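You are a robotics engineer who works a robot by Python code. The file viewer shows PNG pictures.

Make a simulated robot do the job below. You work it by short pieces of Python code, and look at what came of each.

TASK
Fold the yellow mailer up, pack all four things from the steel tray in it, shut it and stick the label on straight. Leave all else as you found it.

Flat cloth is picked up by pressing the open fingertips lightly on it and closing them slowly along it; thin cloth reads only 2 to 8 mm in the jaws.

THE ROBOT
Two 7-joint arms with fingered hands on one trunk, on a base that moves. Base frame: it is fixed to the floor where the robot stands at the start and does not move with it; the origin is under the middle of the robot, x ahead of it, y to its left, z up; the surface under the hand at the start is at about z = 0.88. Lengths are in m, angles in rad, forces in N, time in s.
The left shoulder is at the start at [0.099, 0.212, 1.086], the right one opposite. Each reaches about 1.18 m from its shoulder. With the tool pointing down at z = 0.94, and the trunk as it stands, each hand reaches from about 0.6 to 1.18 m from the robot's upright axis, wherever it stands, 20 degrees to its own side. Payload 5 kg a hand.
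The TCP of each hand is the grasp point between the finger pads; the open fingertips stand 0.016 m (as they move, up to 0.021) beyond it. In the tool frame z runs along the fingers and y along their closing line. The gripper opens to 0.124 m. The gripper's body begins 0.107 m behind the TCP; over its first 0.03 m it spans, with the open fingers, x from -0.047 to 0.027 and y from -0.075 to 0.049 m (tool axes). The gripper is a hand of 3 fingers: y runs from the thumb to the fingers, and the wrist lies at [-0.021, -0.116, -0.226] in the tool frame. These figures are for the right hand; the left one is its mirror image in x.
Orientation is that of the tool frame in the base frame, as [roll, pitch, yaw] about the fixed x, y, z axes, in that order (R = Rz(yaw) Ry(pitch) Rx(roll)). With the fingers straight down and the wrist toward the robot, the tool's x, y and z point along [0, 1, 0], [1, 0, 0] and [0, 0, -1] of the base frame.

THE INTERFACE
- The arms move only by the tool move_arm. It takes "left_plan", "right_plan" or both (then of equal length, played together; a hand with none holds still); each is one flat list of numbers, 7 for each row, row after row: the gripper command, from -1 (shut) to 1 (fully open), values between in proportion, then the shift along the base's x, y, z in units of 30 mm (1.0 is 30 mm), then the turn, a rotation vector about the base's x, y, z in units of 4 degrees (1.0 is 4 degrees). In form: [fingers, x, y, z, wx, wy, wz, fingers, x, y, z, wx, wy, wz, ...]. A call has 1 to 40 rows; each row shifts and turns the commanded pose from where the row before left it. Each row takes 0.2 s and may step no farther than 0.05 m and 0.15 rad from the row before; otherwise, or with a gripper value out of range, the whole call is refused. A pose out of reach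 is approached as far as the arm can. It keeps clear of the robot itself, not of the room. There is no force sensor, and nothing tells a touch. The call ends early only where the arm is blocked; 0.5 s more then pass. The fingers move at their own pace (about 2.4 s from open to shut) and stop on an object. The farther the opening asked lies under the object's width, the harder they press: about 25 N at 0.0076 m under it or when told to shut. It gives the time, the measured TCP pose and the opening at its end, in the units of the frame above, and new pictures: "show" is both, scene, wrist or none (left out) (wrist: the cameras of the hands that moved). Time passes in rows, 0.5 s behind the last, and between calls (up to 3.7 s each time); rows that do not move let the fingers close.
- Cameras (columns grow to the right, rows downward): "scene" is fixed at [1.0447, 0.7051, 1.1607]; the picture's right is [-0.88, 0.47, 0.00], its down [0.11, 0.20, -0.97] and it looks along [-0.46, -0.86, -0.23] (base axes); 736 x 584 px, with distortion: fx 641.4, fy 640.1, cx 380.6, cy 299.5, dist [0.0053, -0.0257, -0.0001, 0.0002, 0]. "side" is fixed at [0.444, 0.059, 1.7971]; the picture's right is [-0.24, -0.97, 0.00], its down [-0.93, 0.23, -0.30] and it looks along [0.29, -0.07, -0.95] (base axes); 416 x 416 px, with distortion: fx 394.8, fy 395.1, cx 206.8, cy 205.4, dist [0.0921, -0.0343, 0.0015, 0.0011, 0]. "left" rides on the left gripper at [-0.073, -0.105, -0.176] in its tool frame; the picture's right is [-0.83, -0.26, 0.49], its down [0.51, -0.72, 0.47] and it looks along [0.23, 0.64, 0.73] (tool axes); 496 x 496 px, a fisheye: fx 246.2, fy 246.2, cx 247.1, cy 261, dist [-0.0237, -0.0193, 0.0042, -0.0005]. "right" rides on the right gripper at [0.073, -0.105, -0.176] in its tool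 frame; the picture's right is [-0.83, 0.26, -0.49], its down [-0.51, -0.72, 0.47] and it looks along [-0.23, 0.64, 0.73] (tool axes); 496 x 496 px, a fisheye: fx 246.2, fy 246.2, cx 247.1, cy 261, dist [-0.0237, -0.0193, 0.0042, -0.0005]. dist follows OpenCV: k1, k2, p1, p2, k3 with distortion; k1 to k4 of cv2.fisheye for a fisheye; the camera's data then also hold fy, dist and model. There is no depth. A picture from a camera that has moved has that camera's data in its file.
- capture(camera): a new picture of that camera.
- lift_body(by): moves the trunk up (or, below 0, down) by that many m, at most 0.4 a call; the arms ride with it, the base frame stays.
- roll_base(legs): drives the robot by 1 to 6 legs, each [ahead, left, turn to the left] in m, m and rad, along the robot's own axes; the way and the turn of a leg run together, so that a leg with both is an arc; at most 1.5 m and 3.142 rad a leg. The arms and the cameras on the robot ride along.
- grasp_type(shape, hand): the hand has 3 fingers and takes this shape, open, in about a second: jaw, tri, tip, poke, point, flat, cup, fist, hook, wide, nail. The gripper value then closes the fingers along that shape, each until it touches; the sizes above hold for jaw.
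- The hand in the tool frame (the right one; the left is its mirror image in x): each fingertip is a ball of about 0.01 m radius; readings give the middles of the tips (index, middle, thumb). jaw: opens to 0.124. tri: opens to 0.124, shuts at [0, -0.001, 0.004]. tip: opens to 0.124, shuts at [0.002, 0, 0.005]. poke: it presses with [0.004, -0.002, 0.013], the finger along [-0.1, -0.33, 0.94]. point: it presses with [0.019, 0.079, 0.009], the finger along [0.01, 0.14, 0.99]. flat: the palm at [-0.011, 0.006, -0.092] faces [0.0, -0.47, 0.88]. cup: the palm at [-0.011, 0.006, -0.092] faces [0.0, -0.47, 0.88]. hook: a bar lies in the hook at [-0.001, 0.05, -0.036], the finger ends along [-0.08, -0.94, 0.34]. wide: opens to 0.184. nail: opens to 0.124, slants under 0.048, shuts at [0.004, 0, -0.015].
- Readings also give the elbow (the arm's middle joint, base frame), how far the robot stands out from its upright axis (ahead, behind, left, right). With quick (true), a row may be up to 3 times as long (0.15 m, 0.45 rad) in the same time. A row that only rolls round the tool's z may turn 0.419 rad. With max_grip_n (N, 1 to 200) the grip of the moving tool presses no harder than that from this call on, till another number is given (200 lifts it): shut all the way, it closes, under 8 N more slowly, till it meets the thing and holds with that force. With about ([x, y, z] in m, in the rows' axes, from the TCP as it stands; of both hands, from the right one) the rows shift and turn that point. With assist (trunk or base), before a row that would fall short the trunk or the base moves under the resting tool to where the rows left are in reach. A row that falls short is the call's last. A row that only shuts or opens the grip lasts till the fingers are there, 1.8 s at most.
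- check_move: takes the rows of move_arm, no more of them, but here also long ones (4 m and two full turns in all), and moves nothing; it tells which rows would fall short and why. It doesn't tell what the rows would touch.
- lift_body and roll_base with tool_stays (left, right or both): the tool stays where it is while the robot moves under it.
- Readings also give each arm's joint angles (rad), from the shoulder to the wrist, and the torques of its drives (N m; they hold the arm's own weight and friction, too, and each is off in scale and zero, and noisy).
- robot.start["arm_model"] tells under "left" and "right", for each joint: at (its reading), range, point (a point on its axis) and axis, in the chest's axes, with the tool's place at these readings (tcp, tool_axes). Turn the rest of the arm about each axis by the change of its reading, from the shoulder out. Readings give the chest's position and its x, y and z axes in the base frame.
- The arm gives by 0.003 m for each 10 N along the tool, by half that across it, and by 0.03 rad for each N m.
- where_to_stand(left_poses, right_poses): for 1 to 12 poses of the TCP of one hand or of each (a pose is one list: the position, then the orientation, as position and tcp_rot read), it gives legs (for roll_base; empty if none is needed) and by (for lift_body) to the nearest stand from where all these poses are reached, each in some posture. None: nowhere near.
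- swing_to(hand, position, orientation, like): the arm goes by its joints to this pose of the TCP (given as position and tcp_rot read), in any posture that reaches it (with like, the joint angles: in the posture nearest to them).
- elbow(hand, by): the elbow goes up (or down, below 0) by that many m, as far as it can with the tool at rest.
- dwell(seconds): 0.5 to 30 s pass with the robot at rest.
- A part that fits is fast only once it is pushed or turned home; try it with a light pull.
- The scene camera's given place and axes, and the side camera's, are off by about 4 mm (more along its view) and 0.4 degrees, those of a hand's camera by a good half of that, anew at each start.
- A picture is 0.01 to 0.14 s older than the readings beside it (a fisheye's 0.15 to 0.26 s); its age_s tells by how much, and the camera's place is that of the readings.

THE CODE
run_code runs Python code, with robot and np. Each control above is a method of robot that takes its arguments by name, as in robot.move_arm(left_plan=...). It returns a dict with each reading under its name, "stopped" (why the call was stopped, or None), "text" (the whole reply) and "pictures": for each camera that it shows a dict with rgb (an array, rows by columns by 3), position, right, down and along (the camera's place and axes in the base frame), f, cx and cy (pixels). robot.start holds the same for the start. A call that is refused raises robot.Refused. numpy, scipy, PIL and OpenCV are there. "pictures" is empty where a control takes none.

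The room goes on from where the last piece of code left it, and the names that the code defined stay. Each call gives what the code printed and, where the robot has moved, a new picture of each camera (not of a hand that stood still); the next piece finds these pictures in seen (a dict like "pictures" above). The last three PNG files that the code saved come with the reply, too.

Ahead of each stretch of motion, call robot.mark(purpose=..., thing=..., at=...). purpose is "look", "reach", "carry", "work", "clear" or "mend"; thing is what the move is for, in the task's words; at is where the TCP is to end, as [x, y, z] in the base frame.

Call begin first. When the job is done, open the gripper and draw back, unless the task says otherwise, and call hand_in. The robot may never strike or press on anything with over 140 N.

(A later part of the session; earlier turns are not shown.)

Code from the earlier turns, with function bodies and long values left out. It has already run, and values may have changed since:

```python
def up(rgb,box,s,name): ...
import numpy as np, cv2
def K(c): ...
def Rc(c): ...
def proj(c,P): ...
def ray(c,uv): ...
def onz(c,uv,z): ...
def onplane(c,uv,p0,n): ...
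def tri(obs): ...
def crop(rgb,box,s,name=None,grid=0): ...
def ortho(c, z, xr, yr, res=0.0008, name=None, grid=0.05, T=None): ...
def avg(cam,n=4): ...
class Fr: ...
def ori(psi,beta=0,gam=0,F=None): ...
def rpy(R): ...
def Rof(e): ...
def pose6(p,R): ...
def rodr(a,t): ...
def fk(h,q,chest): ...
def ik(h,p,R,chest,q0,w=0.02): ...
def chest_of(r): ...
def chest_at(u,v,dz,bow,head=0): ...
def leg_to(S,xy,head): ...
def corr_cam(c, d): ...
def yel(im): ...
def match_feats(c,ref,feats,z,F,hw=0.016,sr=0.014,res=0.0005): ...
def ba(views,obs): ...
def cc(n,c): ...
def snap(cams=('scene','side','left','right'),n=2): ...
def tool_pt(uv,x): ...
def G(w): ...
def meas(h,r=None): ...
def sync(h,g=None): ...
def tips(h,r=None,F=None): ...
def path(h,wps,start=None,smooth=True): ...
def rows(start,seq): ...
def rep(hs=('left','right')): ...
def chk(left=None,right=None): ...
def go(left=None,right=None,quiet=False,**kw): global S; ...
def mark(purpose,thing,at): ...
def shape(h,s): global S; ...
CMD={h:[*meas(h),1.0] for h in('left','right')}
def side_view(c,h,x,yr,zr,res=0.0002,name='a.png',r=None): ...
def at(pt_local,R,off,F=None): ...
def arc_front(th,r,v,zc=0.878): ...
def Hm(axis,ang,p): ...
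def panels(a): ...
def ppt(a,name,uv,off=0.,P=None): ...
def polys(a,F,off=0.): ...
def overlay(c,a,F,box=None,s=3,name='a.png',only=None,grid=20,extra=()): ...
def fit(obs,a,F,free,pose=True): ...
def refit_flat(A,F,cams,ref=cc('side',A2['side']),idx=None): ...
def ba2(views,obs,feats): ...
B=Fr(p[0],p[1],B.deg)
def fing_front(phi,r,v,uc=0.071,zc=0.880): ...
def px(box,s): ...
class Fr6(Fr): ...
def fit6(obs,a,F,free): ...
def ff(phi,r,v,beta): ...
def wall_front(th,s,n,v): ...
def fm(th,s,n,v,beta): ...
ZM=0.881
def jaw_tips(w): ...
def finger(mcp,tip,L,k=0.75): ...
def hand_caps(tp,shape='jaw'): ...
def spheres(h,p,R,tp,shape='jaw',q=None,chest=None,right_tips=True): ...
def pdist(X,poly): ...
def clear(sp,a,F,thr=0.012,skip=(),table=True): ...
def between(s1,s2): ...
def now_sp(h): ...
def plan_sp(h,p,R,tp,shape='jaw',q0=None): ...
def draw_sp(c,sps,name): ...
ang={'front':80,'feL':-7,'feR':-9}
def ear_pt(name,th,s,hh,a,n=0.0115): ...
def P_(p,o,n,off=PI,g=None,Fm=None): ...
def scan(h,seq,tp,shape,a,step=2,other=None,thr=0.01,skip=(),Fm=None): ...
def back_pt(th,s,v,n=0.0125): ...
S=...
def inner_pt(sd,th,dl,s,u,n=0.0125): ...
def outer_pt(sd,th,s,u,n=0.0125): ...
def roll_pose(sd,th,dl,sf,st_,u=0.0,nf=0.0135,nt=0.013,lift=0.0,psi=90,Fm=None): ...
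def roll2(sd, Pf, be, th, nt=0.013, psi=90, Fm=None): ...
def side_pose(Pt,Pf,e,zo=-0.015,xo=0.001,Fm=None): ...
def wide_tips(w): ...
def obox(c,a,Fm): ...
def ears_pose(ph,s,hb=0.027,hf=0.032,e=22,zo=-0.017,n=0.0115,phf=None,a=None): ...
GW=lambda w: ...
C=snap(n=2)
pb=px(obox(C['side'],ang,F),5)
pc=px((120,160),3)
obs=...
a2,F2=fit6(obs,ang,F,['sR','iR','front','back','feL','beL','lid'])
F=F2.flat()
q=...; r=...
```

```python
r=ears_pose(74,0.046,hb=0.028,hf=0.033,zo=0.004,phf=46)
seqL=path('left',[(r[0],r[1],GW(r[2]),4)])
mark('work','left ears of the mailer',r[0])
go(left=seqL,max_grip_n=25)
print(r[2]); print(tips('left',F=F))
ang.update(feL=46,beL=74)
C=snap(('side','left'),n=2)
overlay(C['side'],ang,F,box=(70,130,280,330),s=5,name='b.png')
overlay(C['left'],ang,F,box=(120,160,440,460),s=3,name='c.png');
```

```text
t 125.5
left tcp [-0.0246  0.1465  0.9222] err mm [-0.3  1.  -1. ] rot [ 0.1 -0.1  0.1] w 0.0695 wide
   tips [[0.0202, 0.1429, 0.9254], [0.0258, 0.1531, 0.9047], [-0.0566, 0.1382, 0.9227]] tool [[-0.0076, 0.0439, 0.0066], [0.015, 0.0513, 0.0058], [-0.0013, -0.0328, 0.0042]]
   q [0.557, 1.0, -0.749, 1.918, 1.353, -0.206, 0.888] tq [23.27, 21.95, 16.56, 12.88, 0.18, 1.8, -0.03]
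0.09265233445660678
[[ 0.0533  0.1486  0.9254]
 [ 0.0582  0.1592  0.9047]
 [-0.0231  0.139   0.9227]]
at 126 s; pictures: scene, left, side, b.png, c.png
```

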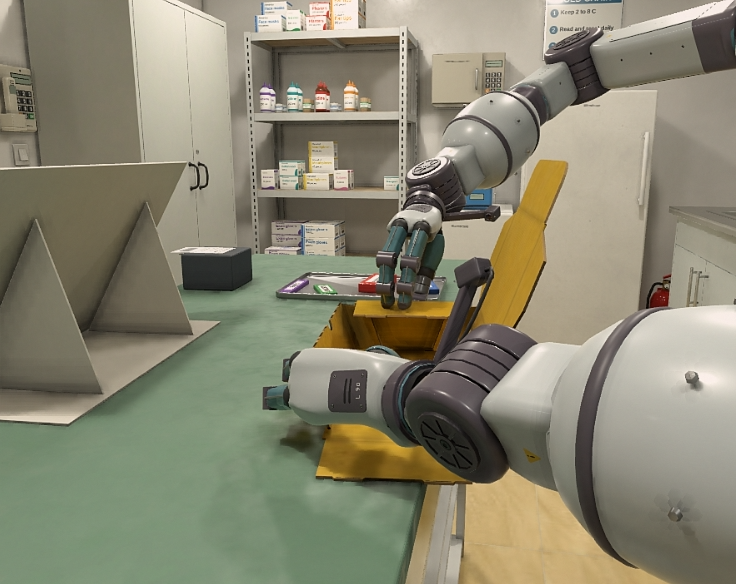

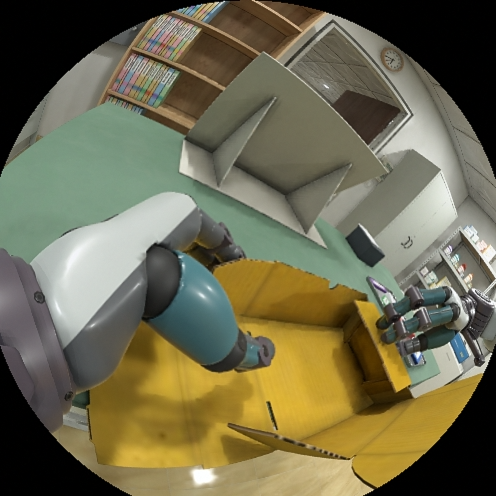

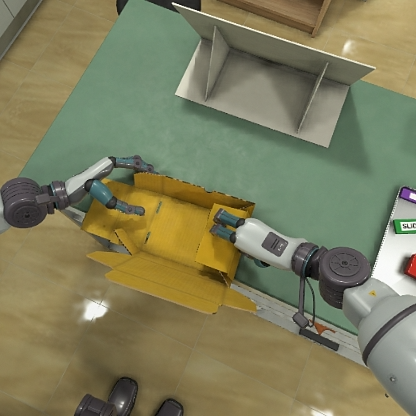

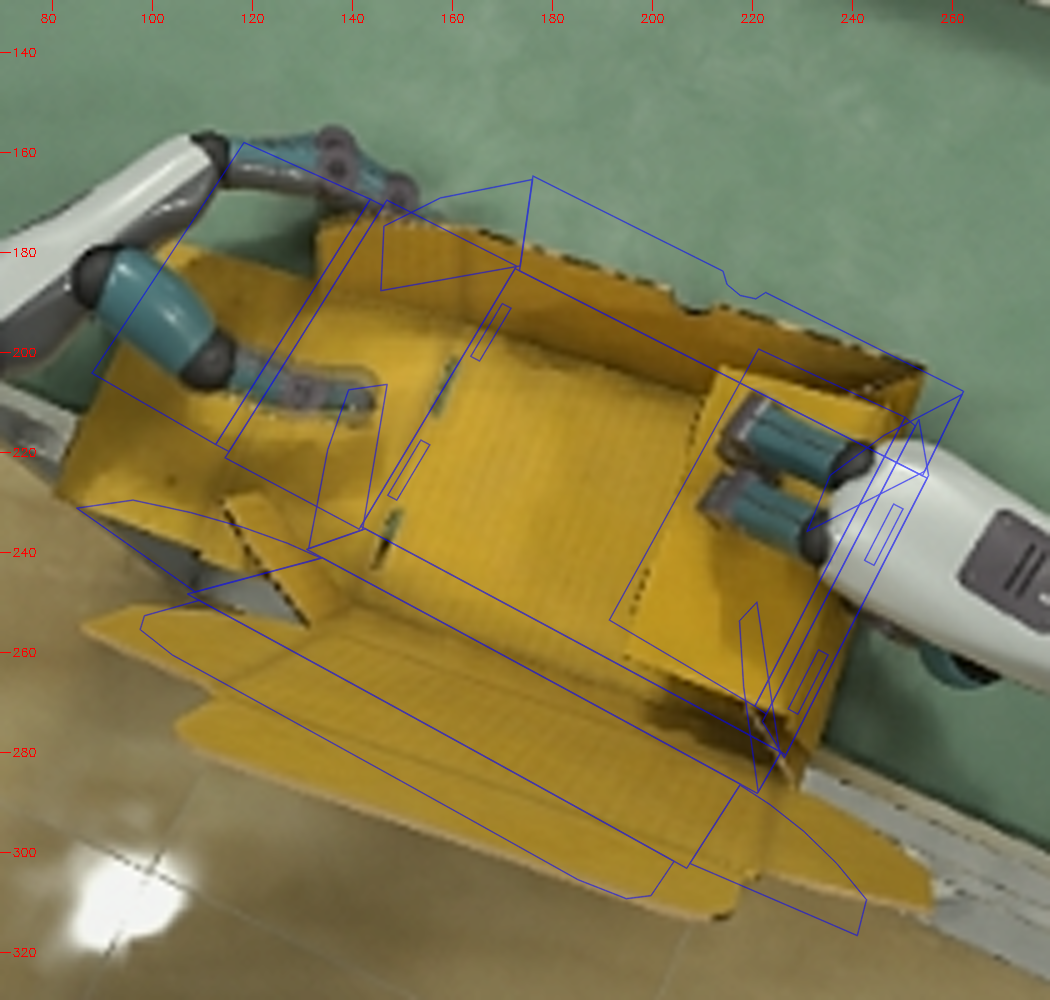

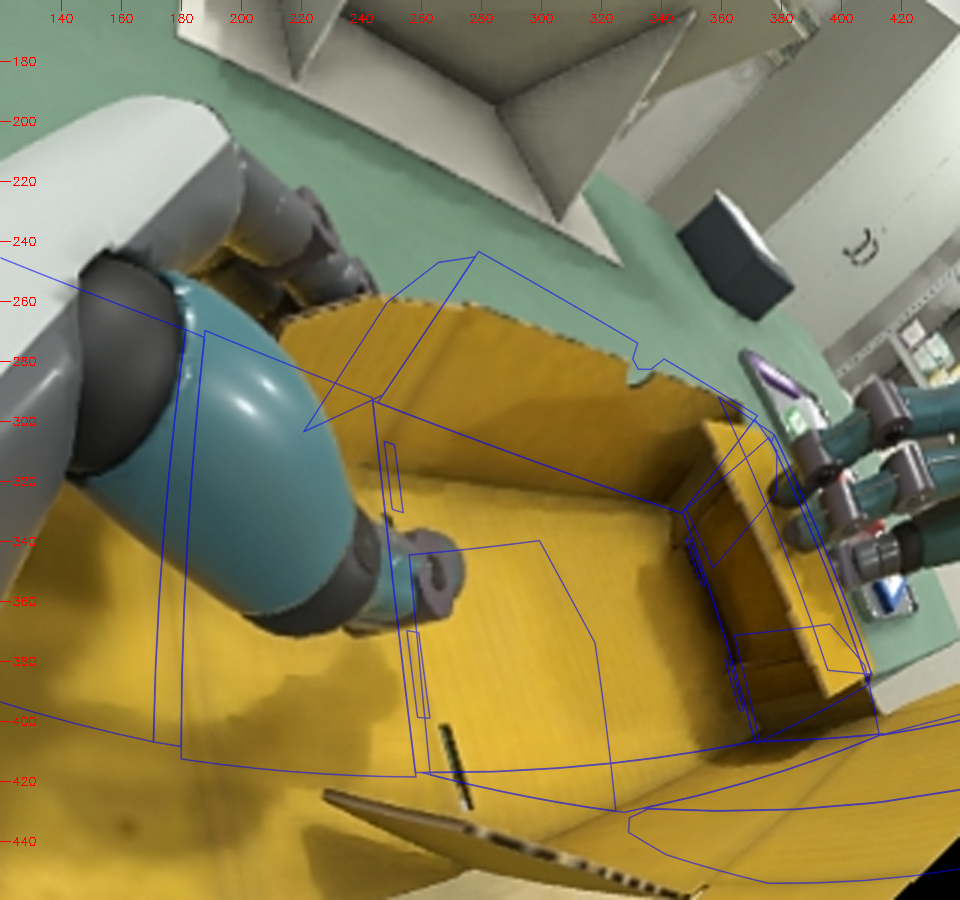

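```python
pb=px((70,130),5); pc=px((120,160),3)
obs=[(C['side'],'iL',(-0.0695,0.267),pb(56,492)),(C['side'],'base',(0.0395,0.1075),pb(446,387)),(C['side'],'base',(-0.0395,0.1075),pb(387,539)),
(C['side'],'front',(0.147,-0.111),pb(926,367)),(C['side'],'front',(0.1365,0),pb(697,313)),(C['side'],'feL',(0.128,0.181),pb(315,228)),(C['side'],'iR',(-0.0695,-0.267),pb(621,656)),(C['side'],'iR',(0.0685,-0.267),pb(721,364)),
(C['side'],'back',(-0.1495,0.111),pb(309,628)),(C['side'],'dR',(-0.263,-0.167),pb(932,911)),(C['side'],'dL',(-0.263,0.167),pb(81,629)),(C['side'],'beL',(-0.130,0.181),pb(223,499)),
(C['left'],'base',(-0.0395,0.1075),pc(456,767)),(C['left'],'beL',(-0.130,0.181),pc(325,794)),(C['left'],'front',(0.1365,0),pc(636,384)),(C['left'],'iR',(-0.0695,-0.267),pc(829,698)),(C['left'],'iR',(0.0685,-0.267),pc(706,421))]
a2,F2=fit(obs,ang,F,['sR','iR','front','back','feL','beL','lid'])
print(tips('right',F=F2),tips('left',F=F2))
for p in((-0.074,0.1135),(-0.074,-0.1135),(-0.0695,0.267),(-0.042,0)): print(p,B.inv(F2([*p,ZM])))
overlay(C['side'],a2,F2,s=5,name='b.png');overlay(C['left'],a2,F2,box=(60,160,440,490),s=3,name='c.png');
```

```text
res [ -3.2  -0.2  -1.7  -0.4  -1.8  -0.6  -1.6   1.   -2.9  -0.3  -1.4  -0.4  -0.4   0.7  -0.1   0.7   2.9 -15.8  -3.3  -0.   -0.9  -1.3  -2.4  -5.2  -5.3   2.
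  11.8   0.4  -3.2   1.2   1.    1.4   0.1   0.2]
{'sR': np.float64(97.6), 'iR': np.float64(84.8), 'front': np.float64(71.7), 'back': np.float64(97.1), 'feL': np.float64(10.1), 'beL': np.float64(18.7), 'lid': np.float64(-44.7)} pose in B [-0.0598  0.0032  0.    ] 5.79
[[ 0.0065 -0.0493  0.9676]
 [ 0.0288 -0.0561  0.9688]
 [-0.0045 -0.1166  0.9322]] [[0.0937 0.1309 0.9254]
 [0.1003 0.1404 0.9047]
 [0.0168 0.134  0.9227]]
(-0.074, 0.1135) [-0.1449  0.1087  0.881 ]
(-0.074, -0.1135) [-0.122  -0.1172  0.881 ]
(-0.0695, 0.267) [-0.1559  0.2618  0.881 ]
(-0.042, 0) [-0.1016 -0.001   0.881 ]
at 126 s; pictures: b.png, c.png
```

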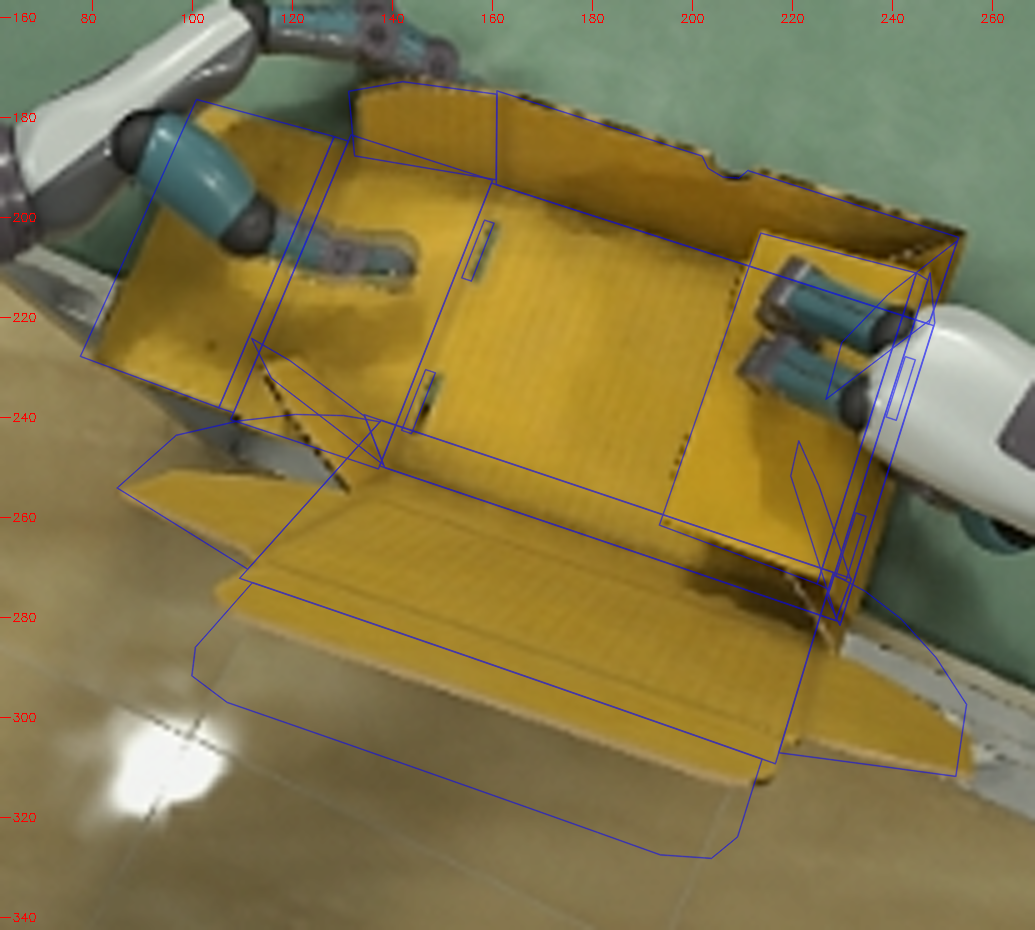

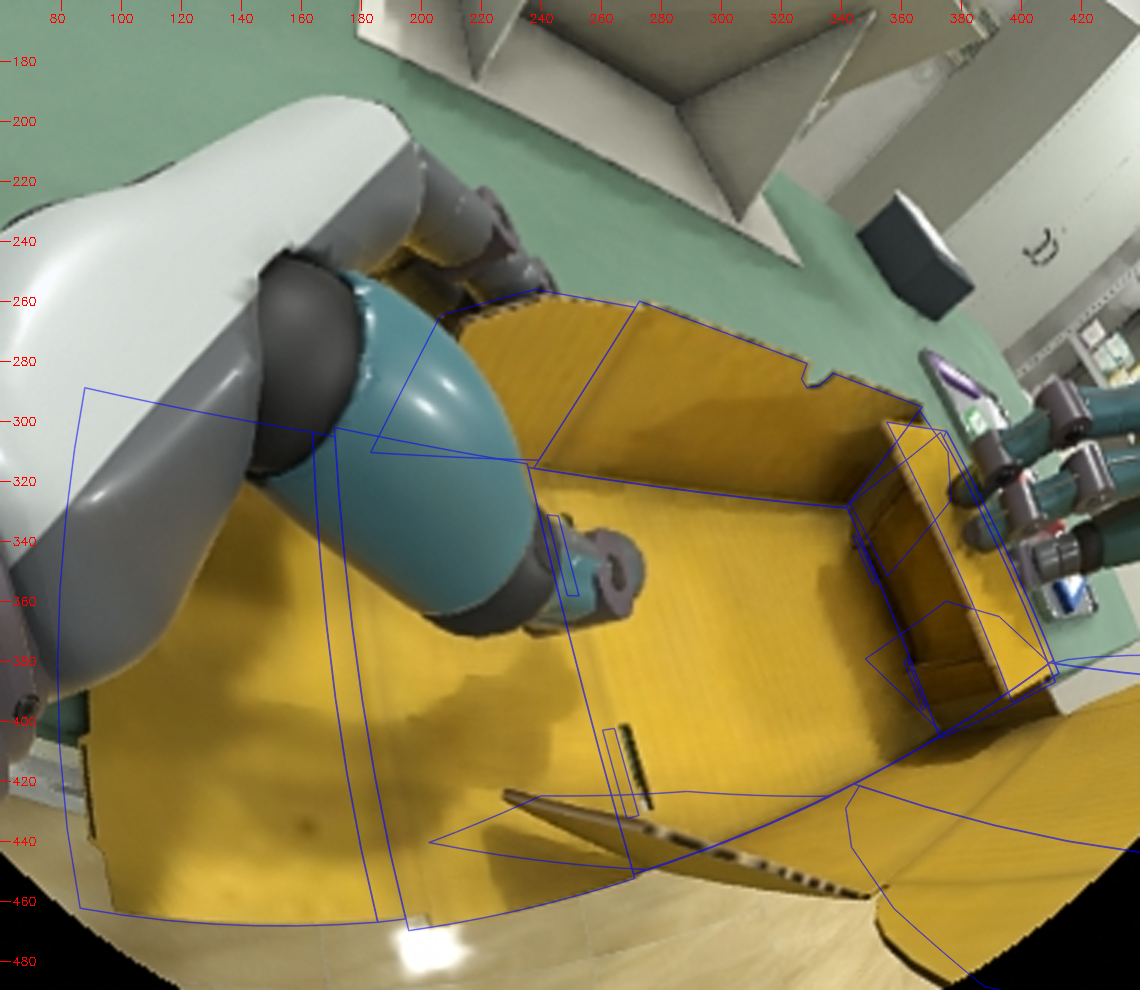

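```python
a0={**a2,'back':67,'lid':2,'beL':30}
obs2=obs+[(C['left'],'back',(-0.1495,0.111),pc(690,897))]
a2,F2=fit6(obs2,a0,F2,['sR','iR','front','back','feL','beL','lid'])
a2,F2=fit(obs2,a2,F2.flat(),['sR','iR','front','back','feL','beL','lid'])
print(tips('right',F=F2),tips('left',F=F2))
for p in((-0.074,0.1135),(-0.074,-0.1135),(-0.0695,0.267),(-0.042,0)): print(p,B.inv(F2([*p,ZM])))
overlay(C['side'],a2,F2,s=5,name='b.png');overlay(C['left'],a2,F2,box=(60,160,440,490),s=3,name='c.png');
```

```text
res [  1.6   2.2   0.6   0.7   0.7   0.4  -1.8  -0.5  -3.3  -0.5   0.3   0.1  -0.4   0.8  -0.1   0.7  -0.5  -6.5  -7.8  -1.7  -5.9  -1.9  -0.5  -2.5  -5.5   1.8
  16.2   5.8  -0.6  -0.1   0.6   1.5   0.4  -0.  -12.1  -9.4]
{'sR': np.float64(96.7), 'iR': np.float64(90.1), 'front': np.float64(72.9), 'back': np.float64(81.5), 'feL': np.float64(5.8), 'beL': np.float64(28.8), 'lid': np.float64(-17.7)} pose in B [-0.0588 -0.0014  0.8844] 5.82 roll,pitch [-4.8476 -0.401 ]
res [ -4.1  -2.1  -2.4  -1.1  -3.   -1.5  -2.4   1.5  -3.5  -0.5  -1.9  -0.5  -1.3   0.9  -0.1   1.2  -2.2  -8.3  -5.9   0.7  -4.9  -4.1  -4.   -4.2  -8.4   1.5
  20.2   5.4  -3.9   1.    1.2   2.2   0.9   0.7  -7.  -11.9]
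{'sR': np.float64(95.7), 'iR': np.float64(86.6), 'front': np.float64(71.0), 'back': np.float64(81.9), 'feL': np.float64(13.0), 'beL': np.float64(26.1), 'lid': np.float64(-17.9)} pose in B [-0.0607  0.0061  0.    ] 4.9
[[ 0.0079 -0.0521  0.9676]
 [ 0.0303 -0.0586  0.9688]
 [-0.002  -0.1196  0.9322]] [[0.0923 0.1294 0.9254]
 [0.0988 0.139  0.9047]
 [0.0154 0.1313 0.9227]]
(-0.074, 0.1135) [-0.1441  0.1129  0.881 ]
(-0.074, -0.1135) [-0.1247 -0.1133  0.881 ]
(-0.0695, 0.267) [-0.1528  0.2662  0.881 ]
(-0.042, 0) [-0.1026  0.0025  0.881 ]
at 126 s; pictures: b.png, c.png
```

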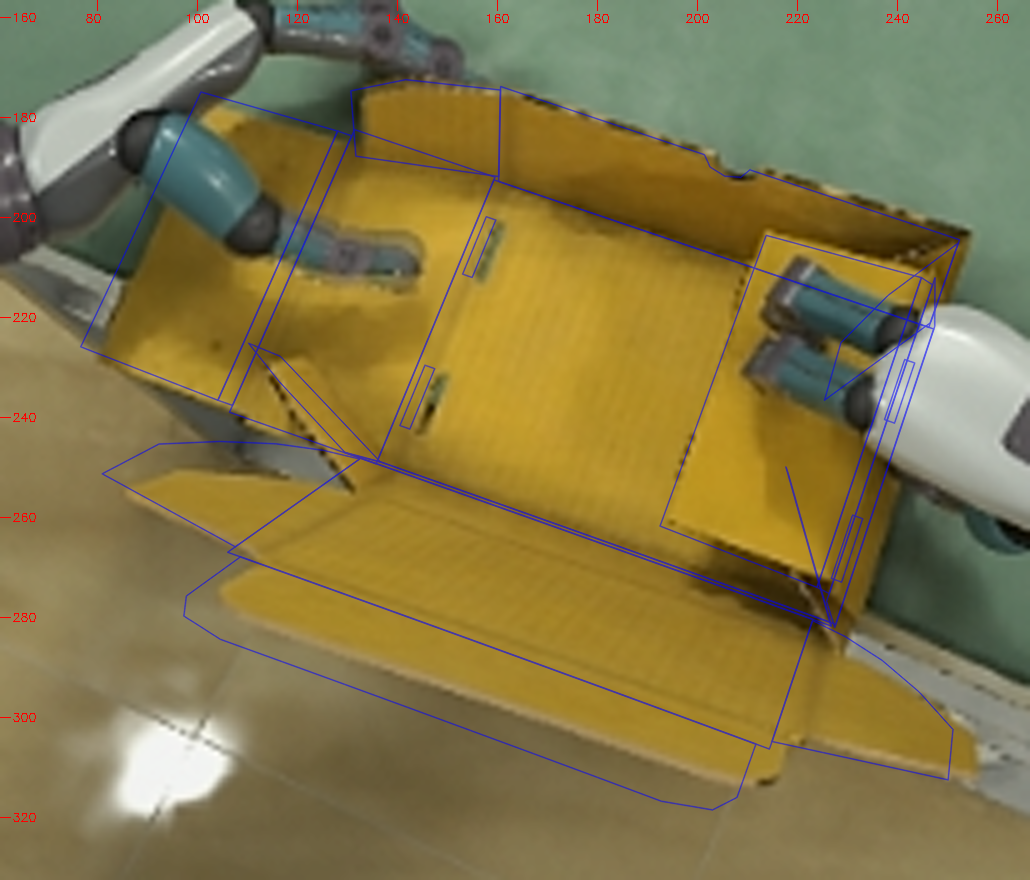

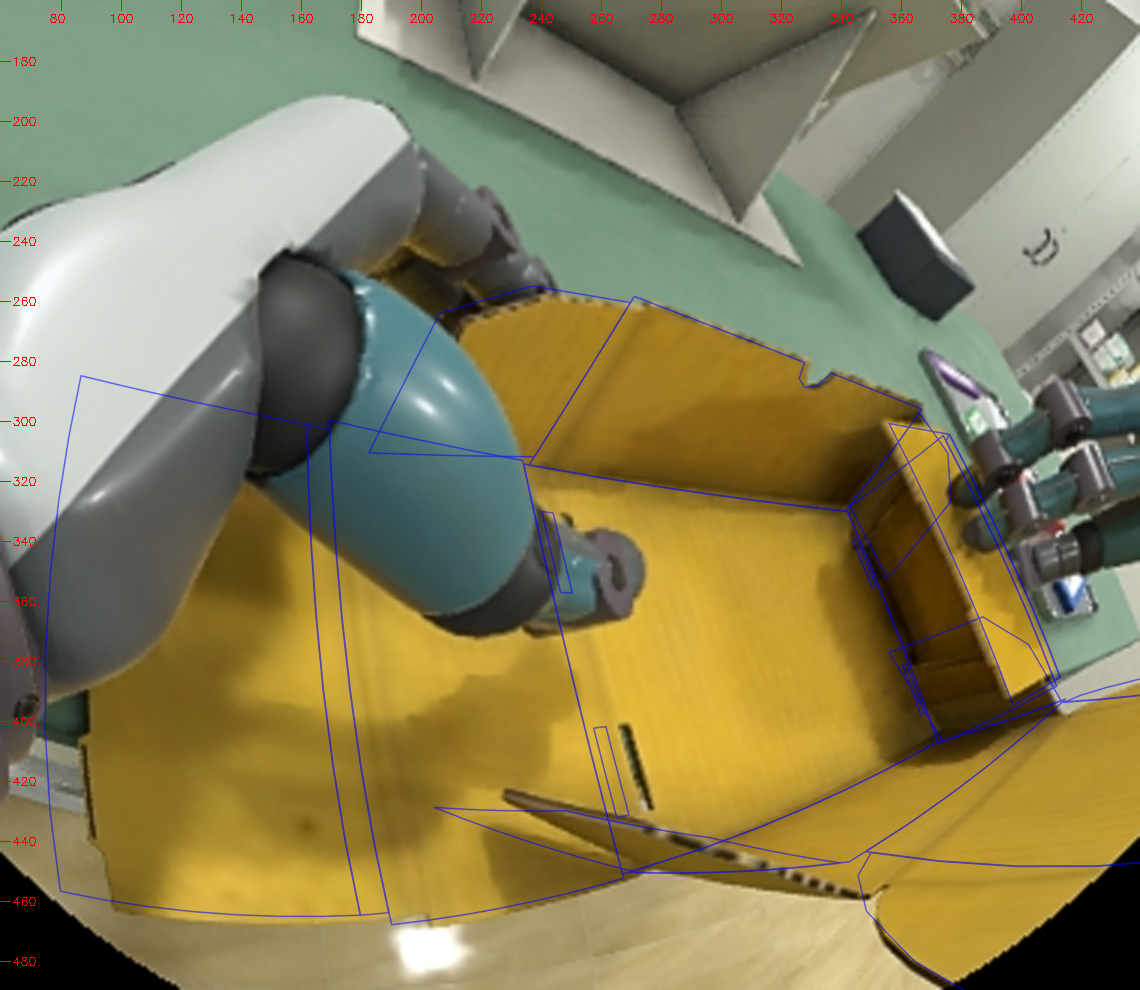

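```python
obs2=[o for i,o in enumerate(obs) if i!=13]+[(C['left'],'back',(-0.1495,0.111),pc(690,897)),(C['left'],'beL',(-0.078,0.181),pc(325,794))]
a2,F2=fit6(obs2,a0,F2,['sR','iR','front','back','feL','beL','lid'])
a2,F2=fit(obs2,a2,F2.flat(),['sR','iR','front','back','feL','beL','lid'])
print(tips('right',F=F2),tips('left',F=F2))
for p in((-0.074,0.1135),(-0.074,-0.1135),(-0.0695,0.267),(-0.042,0)): print(p,B.inv(F2([*p,ZM])))
overlay(C['side'],a2,F2,s=5,name='b.png');overlay(C['left'],a2,F2,box=(60,160,440,490),s=3,name='c.png');
```

```text
res [-0.4  1.3  0.7 -0.   1.   0.   0.9  0.3 -0.8 -0.4  0.6  0.2  0.4  0.4 -0.   0.1  0.2  0.6  1.1  0.3 -0.5 -0.1 -0.   0.6  0.3  0.2 -0.   0.1  0.2  0.5 -0.4
 -0.7  1.5  0.8 -2.3 -1.4]
{'sR': np.float64(101.5), 'iR': np.float64(82.0), 'front': np.float64(72.0), 'back': np.float64(70.4), 'feL': np.float64(9.4), 'beL': np.float64(32.9), 'lid': np.float64(1.0)} pose in B [-0.0574 -0.003   0.8828] 6.4 roll,pitch [-0.5473 -0.4271]
res [-0.7  1.   0.7  0.1  0.9  0.   1.   0.8 -0.5 -0.1  0.9  0.3  0.4  0.2  0.1  0.1  0.3  0.6  1.6  0.7  0.2 -0.2  0.   0.6 -0.3  0.3 -1.4  1.   0.4  0.2 -0.8
 -0.6  1.4  0.8 -2.3 -1.4]
{'sR': np.float64(101.8), 'iR': np.float64(80.1), 'front': np.float64(71.8), 'back': np.float64(70.0), 'feL': np.float64(9.8), 'beL': np.float64(32.8), 'lid': np.float64(1.2)} pose in B [-0.0576 -0.0028  0.    ] 6.3
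[[ 0.0045 -0.0431  0.9676]
 [ 0.0268 -0.0501  0.9688]
 [-0.007  -0.1103  0.9322]] [[0.0934 0.1363 0.9254]
 [0.1001 0.1458 0.9047]
 [0.0165 0.1401 0.9227]]
(-0.074, 0.1135) [-0.1437  0.1019  0.881 ]
(-0.074, -0.1135) [-0.1187 -0.1238  0.881 ]
(-0.0695, 0.267) [-0.156   0.2549  0.881 ]
(-0.042, 0) [-0.0994 -0.0074  0.881 ]
at 126 s; pictures: b.png, c.png
```

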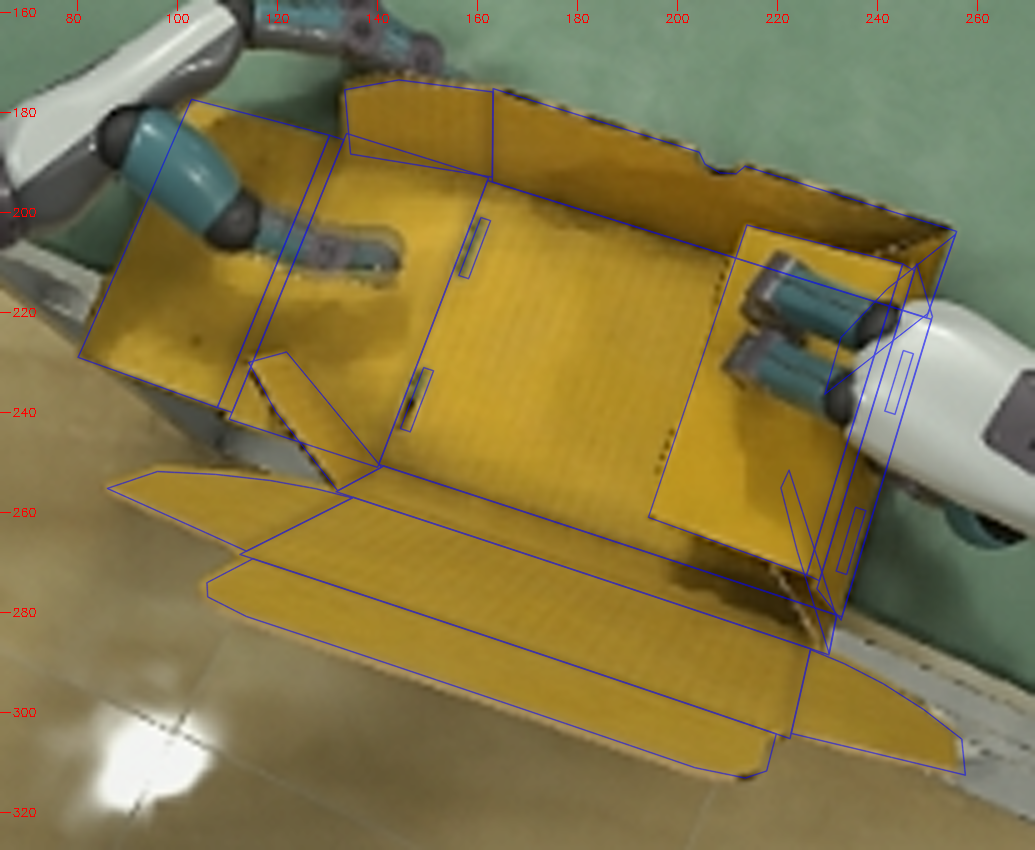

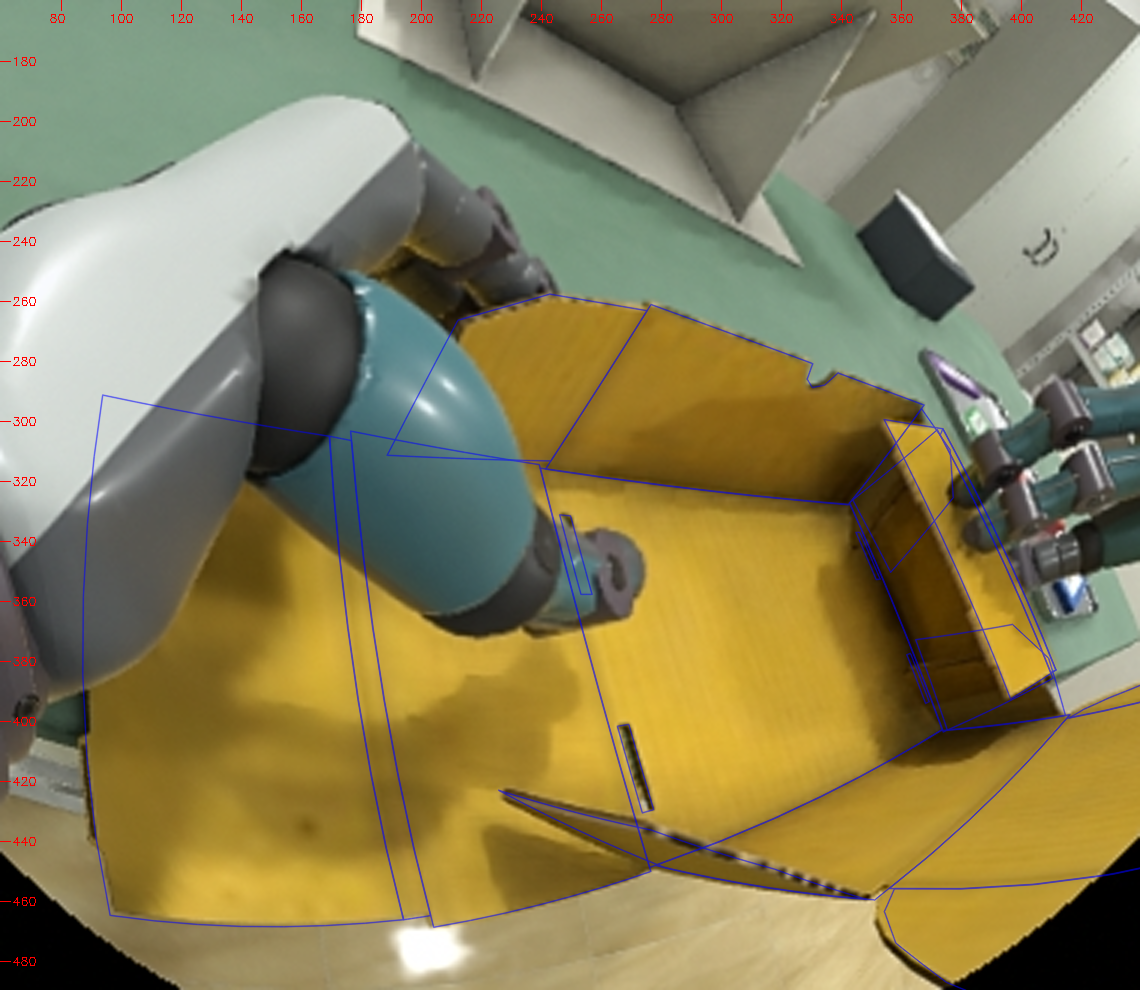

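```python
F=F2; ang.update(a2)
def FB(u,v,deg): 
    o=B([u,v,0]); return Fr(o[0],o[1],B.deg+deg)
Fn=FB(-0.035,-0.003,10.0)
pL,RL,gL=CMD['left']; pR,RR,gR=CMD['right']; print(F.inv(pL),F.inv(pR))
pin=F([0.079,0.146,0.921])
mv=lambda p,R,Fa,Fb:(Fb(Fa.inv(p)),Fb.R@Fa.R.T@R)
p2,R2=mv(pin,RL,F,Fn)
seqL1=path('left',[(F([0.062,0.146,0.9215]),RL,gL-0.15,2),(pin,RL,-1,3),(pin,RL,-1,3)])
Rh=ori(90,1,10,F=Fn); wh=0.075
th=np.array(jaw_tips(wh)); 
hold=Fn([-0.002,-0.032,0.0]); hold[2]=0.8955-min((th@Rh.T)[2,2],(th@Rh.T)[1,2]+0.002); print('hold',Fn.inv(hold),Fn.inv(th@Rh.T+hold))
seqR=path('right',[(F([0.0,-0.098,0.985]),ori(84,36,0,F=F),G(0.075),3),(F([0.005,-0.135,1.06]),ori(88,22,4,F=F),G(0.085),4),(Fn([0.0,-0.085,1.075]),ori(90,6,8,F=Fn),G(wh),3),(Fn([-0.002,-0.036,0.985]),Rh,G(wh),4),(hold+[0,0,0.006],Rh,G(wh),4),(hold-[0,0,0.008],Rh,G(wh),2)])
seqL2=path('left',[(pin,RL,-1,6),(p2,R2,-1,5)],start=seqL1[-1])
chk(left=seqL1+seqL2,right=[tuple(CMD['right'])]*len(seqL1)+seqR)
rest={**ang,'sR':50,'iR':40,'feR':73,'beR':73}
scan('right',seqR[5:],None,'jaw',rest,step=1,thr=0.02,Fm=Fn,other=now_sp('left'))
sp,q=plan_sp('left',p2,R2,jaw_tips(0.003)); print(clear(sp,rest,Fn,thr=0.02),q.round(2))
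```

```text
[0.0494 0.1438 0.9232] [ 0.0008 -0.0781  0.9525]
hold [-0.002  -0.032   0.9004] [[-0.0116  0.0153  0.8983]
 [ 0.0129  0.0161  0.8935]
 [-0.0025 -0.0799  0.8966]]
check: every row is in reach
left fingertips at the last pose, as now bent (base frame): [[0.854, 0.077, 0.925], [0.858, 0.084, 0.904], [0.763, 0.129, 0.921]]
right fingertips at the last pose, as now bent (base frame): [[0.664, 0.028, 0.889], [0.684, 0.015, 0.886], [0.634, -0.043, 0.888]]
0 {'th3/iR': -4} 
1 {'th3/iR': 13} 
12 {'mid3/base': 7, 'th3/base': 9, 'mid3/table': 11, 'idx3/base': 12} 
13 {'mid3/base': -2, 'th3/base': 0, 'mid3/table': 2, 'idx3/base': 3, 'th3/table': 4, 'idx3/table': 7, 'mid2/base': 13, 'idx2/base': 20} 
14 {'mid3/base': -7, 'th3/base': -5, 'mid3/table': -3, 'idx3/base': -2, 'th3/table': 0, 'idx3/table': 2, 'mid2/base': 9, 'idx2/base': 15, 'th2/base': 18} 
end q [ 1.93  0.53 -2.22  1.56 -0.61  0.75  1.85] elbow [-0.1711 -0.4099  1.355 ]
{'idx3/feL': -5, 'th3/feL': 1, 'mid3/feL': 3, 'idx2/feL': 9, 'th2/feL': 14, 'idx3/front': 16, 'mid3/sL': 16, 'mid2/feL': 18, 'th1/feL': 19} [ 0.57  0.93 -0.7   1.85  1.25 -0.25  0.97]
at 126 s; pictures: scene, side
```

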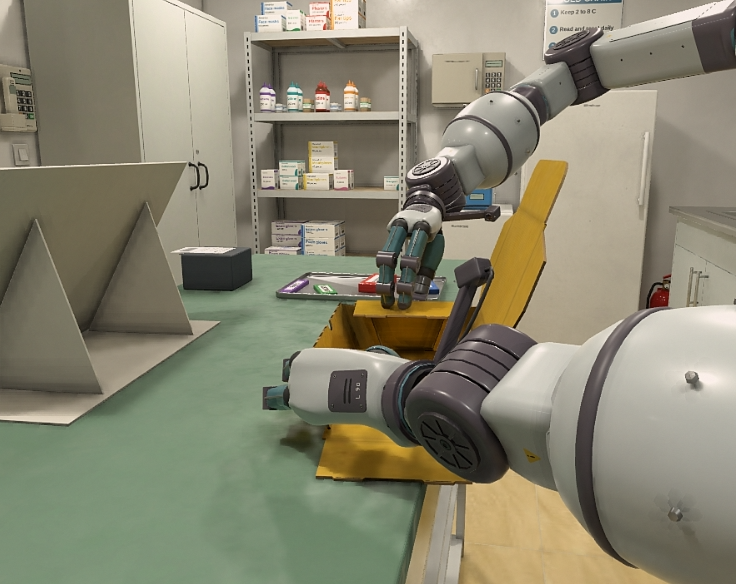

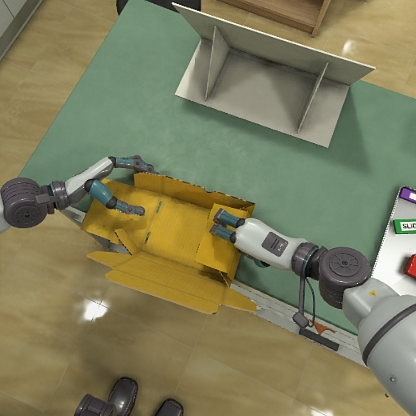

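```python
mark('mend','yellow mailer',pin)
go(left=seqL1,max_grip_n=20)
print(tips('left',F=F))
C=snap(('side','left'),n=1)
overlay(C['side'],ang,F,box=(70,130,280,330),s=5,name='b.png')
overlay(C['left'],ang,F,box=(120,160,440,460),s=3,name='c.png');
```

```text
t 127.8
left tcp [0.0043 0.1513 0.9206] err mm [-0.5  0.3 -0.4] rot [ 0.2 -0.2 -0. ] w 0.0328 wide
   tips [[0.0275, 0.146, 0.9252], [0.029, 0.1549, 0.9044], [-0.025, 0.1441, 0.9195]] tool [[-0.0079, 0.0222, 0.0054], [0.0146, 0.0253, 0.0054], [0.0003, -0.03, 0.0041]]
   q [0.625, 0.97, -0.78, 1.843, 1.513, -0.225, 0.735] tq [23.52, 25.06, 15.56, 11.25, -0.01, 1.83, 0.24]
[[0.1009 0.1385 0.9252]
 [0.1034 0.1473 0.9044]
 [0.0485 0.1425 0.9195]]
at 128 s; pictures: scene, left, side, b.png, c.png
```

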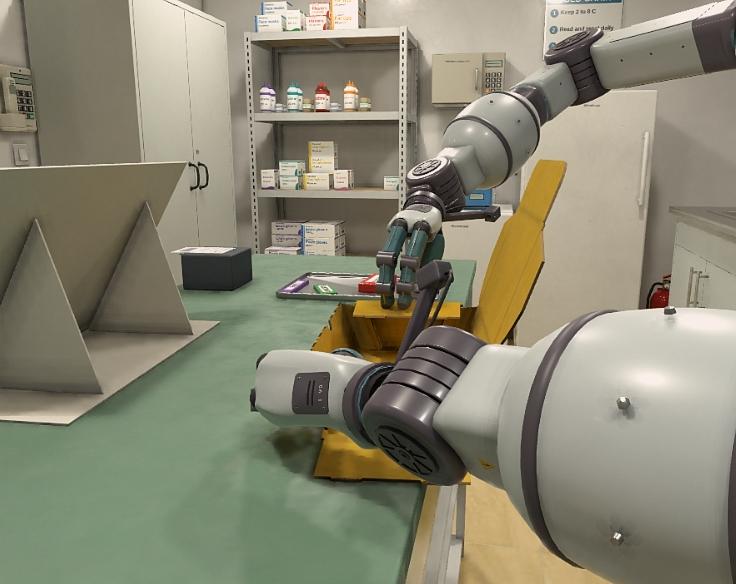

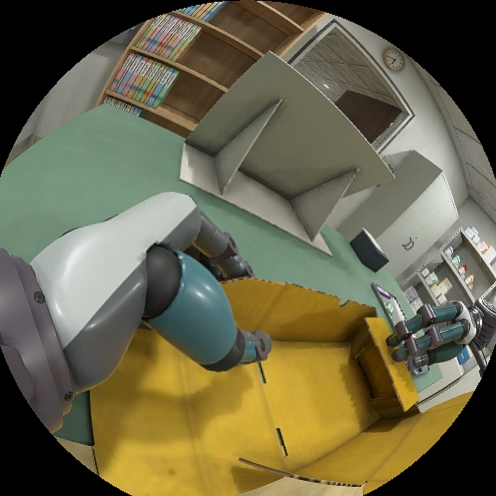

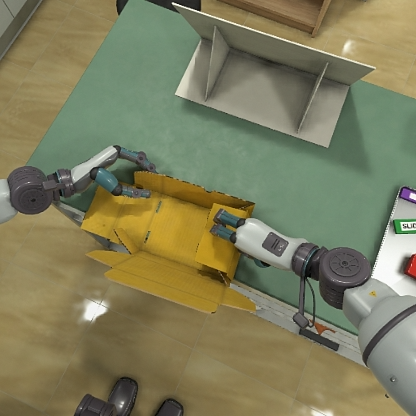

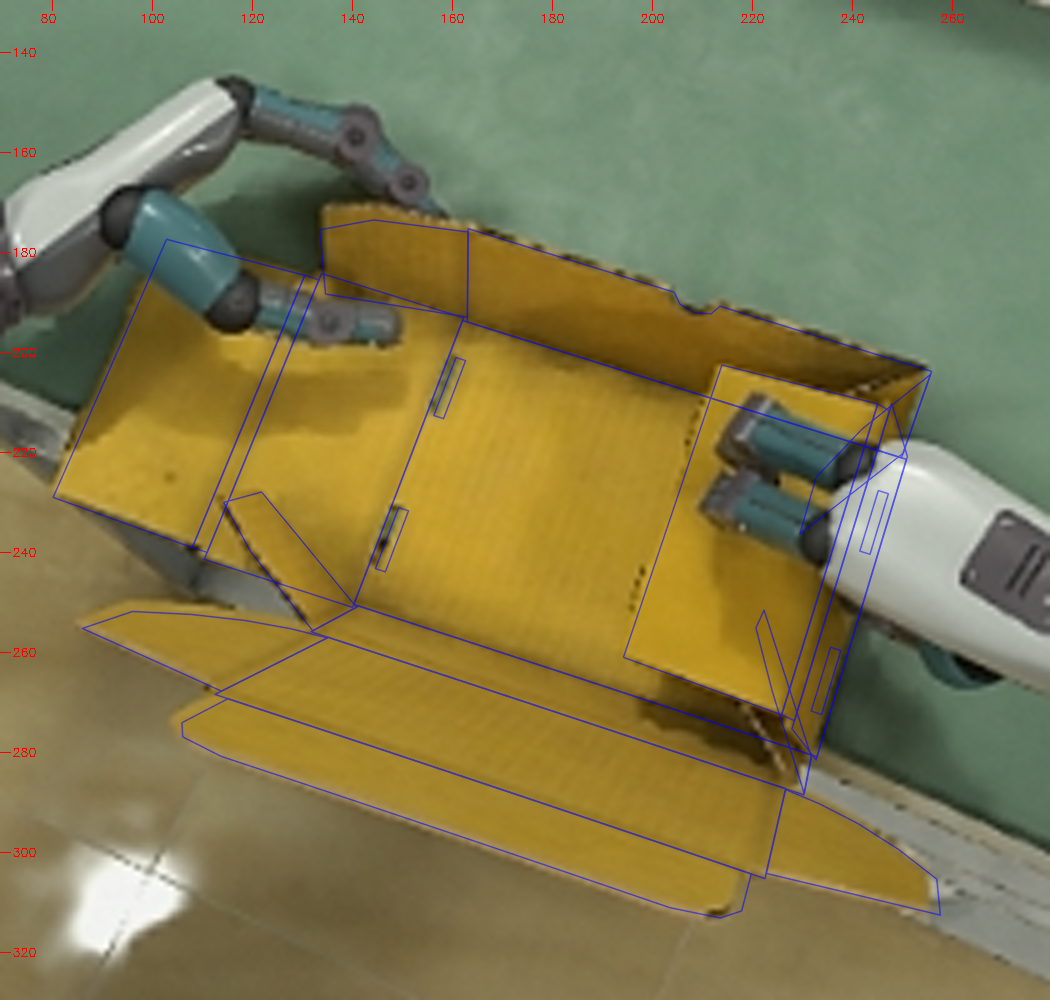

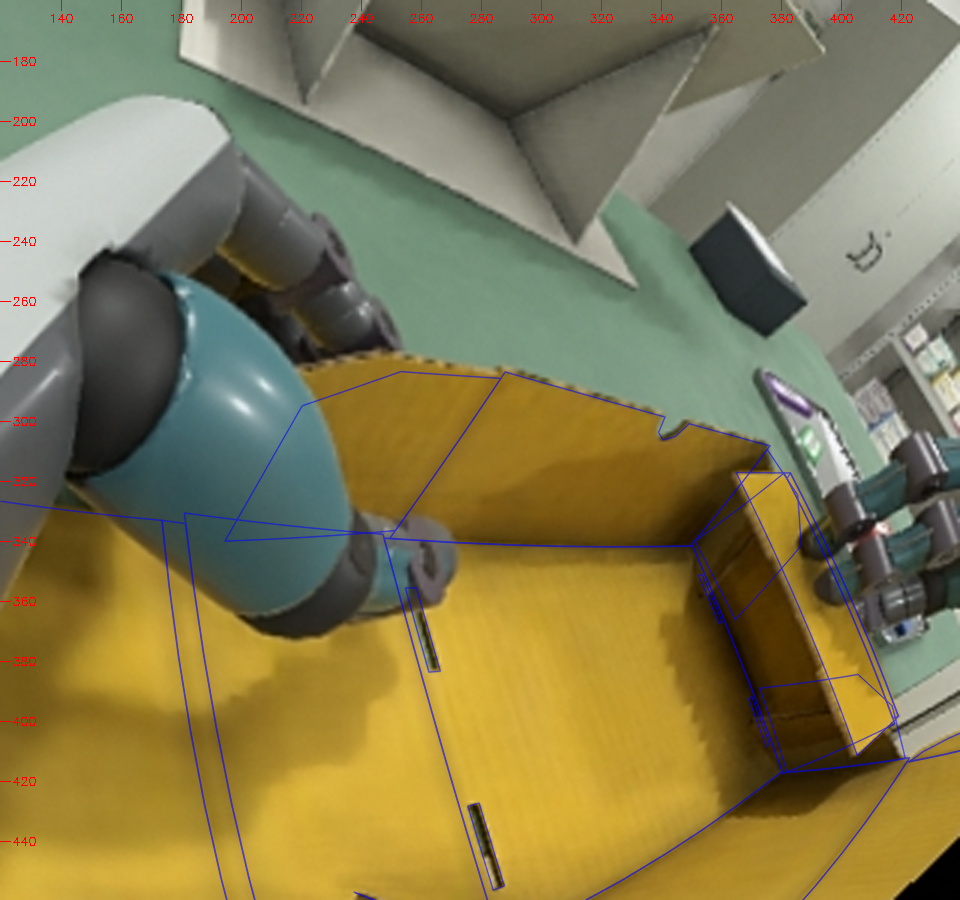

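```python
go(left=[(pin,RL,-1.0)]*4)
print(tips('left',F=F))
```

```text
t 130.7
left tcp [0.0036 0.153  0.9195] err mm [-1.2  2.1 -1.5] rot [0.  0.  0.1] w 0.0065 wide
   tips [[0.0214, 0.1482, 0.925], [0.0139, 0.1569, 0.9028], [0.0011, 0.1513, 0.9206]] tool [[-0.0082, 0.0169, 0.0041], [0.0161, 0.0112, 0.0039], [-0.0015, -0.0027, 0.0009]]
   q [0.625, 0.97, -0.78, 1.843, 1.511, -0.225, 0.738] tq [24.91, 24.41, 16.02, 12.18, -0.04, 1.82, 0.17]
[[0.0951 0.1414 0.925 ]
 [0.0887 0.1509 0.9028]
 [0.0753 0.1467 0.9206]]
at 131 s; pictures: scene, left, side
```

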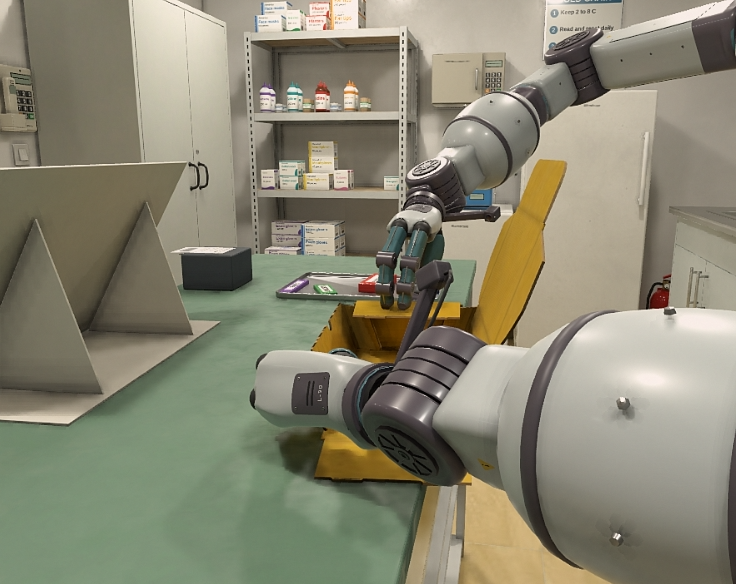

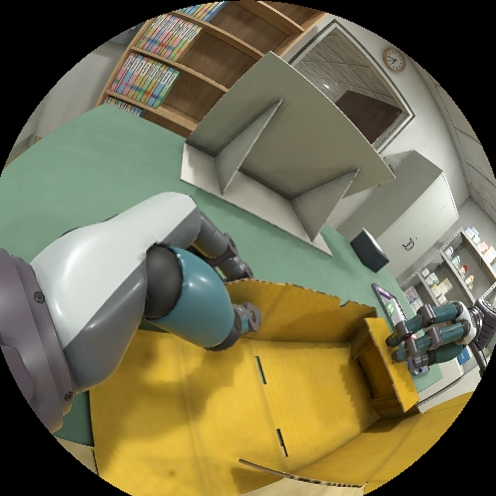

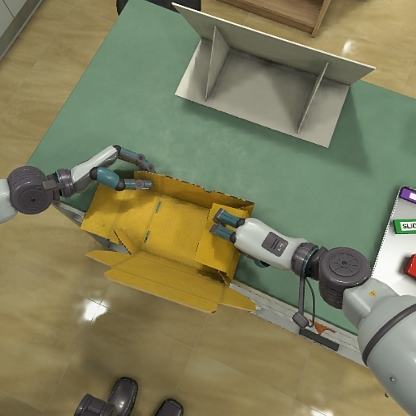

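```python
seqR=path('right',[(F([0.0,-0.105,0.985]),ori(84,34,0,F=F),G(0.09),3),(F([0.005,-0.145,1.066]),ori(88,20,4,F=F),G(0.095),4),(Fn([0.0,-0.088,1.08]),ori(90,6,8,F=Fn),G(wh),3),(Fn([-0.002,-0.036,0.985]),Rh,G(wh),4),(hold+[0,0,0.006],Rh,G(wh),4),(hold-[0,0,0.008],Rh,G(wh),2)])
seqL2=path('left',[(pin,RL,-1,6),(p2,R2,-1,5)])
mark('mend','yellow mailer',hold)
go(left=seqL2,right=seqR)
print(tips('right',F=Fn),tips('left',F=Fn))
C=snap(n=2)
ang.update(sR=50,iR=40,feR=73,beR=73,feL=3,front=75,back=67)
overlay(C['scene'],ang,Fn,box=(220,140,620,520),s=3,name='a.png')
overlay(C['side'],ang,Fn,box=(70,130,290,330),s=5,name='b.png')
overlay(C['left'],ang,Fn,box=(120,160,440,490),s=3,name='c.png');
```

```text
t 135.9
left tcp [0.0165 0.1545 0.9212] err mm [-0.9 -0.   0.2] rot [ 0.1 -0.1 -0.1] w 0.0059 wide
   tips [[0.0346, 0.1507, 0.9267], [0.0266, 0.159, 0.9045], [0.0131, 0.1523, 0.9214]] tool [[-0.0082, 0.0169, 0.0041], [0.0161, 0.0112, 0.0039], [-0.0007, -0.0038, 0.0014]]
   q [0.593, 0.941, -0.731, 1.843, 1.255, -0.232, 0.983] tq [24.71, 24.73, 15.92, 11.15, 0.0, 2.1, 0.04]
right tcp [-0.0298 -0.0335  0.9004] err mm [1.6 1.4 8. ] rot [ 0.8 -0.6  0.3] w 0.0746 jaw
   tips [[-0.0476, 0.0105, 0.8983], [-0.0242, 0.0153, 0.8955], [-0.0213, -0.0816, 0.8967]] tool [[0.0089, 0.0464, 0.0049], [-0.0151, 0.0468, 0.0039], [-0.0001, -0.0489, 0.0023]]
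   q [1.951, 0.525, -2.244, 1.569, -0.557, 0.74, 1.81] tq [37.29, 1.5, 10.47, -2.31, -1.06, -1.67, -0.27]
[[-0.01    0.0155  0.8983]
 [ 0.0138  0.0161  0.8955]
 [-0.0002 -0.0797  0.8967]] [[0.0952 0.1393 0.9267]
 [0.0888 0.1488 0.9045]
 [0.0743 0.1446 0.9214]]
at 136 s; pictures: scene, right, left, side, a.png, b.png, c.png
```

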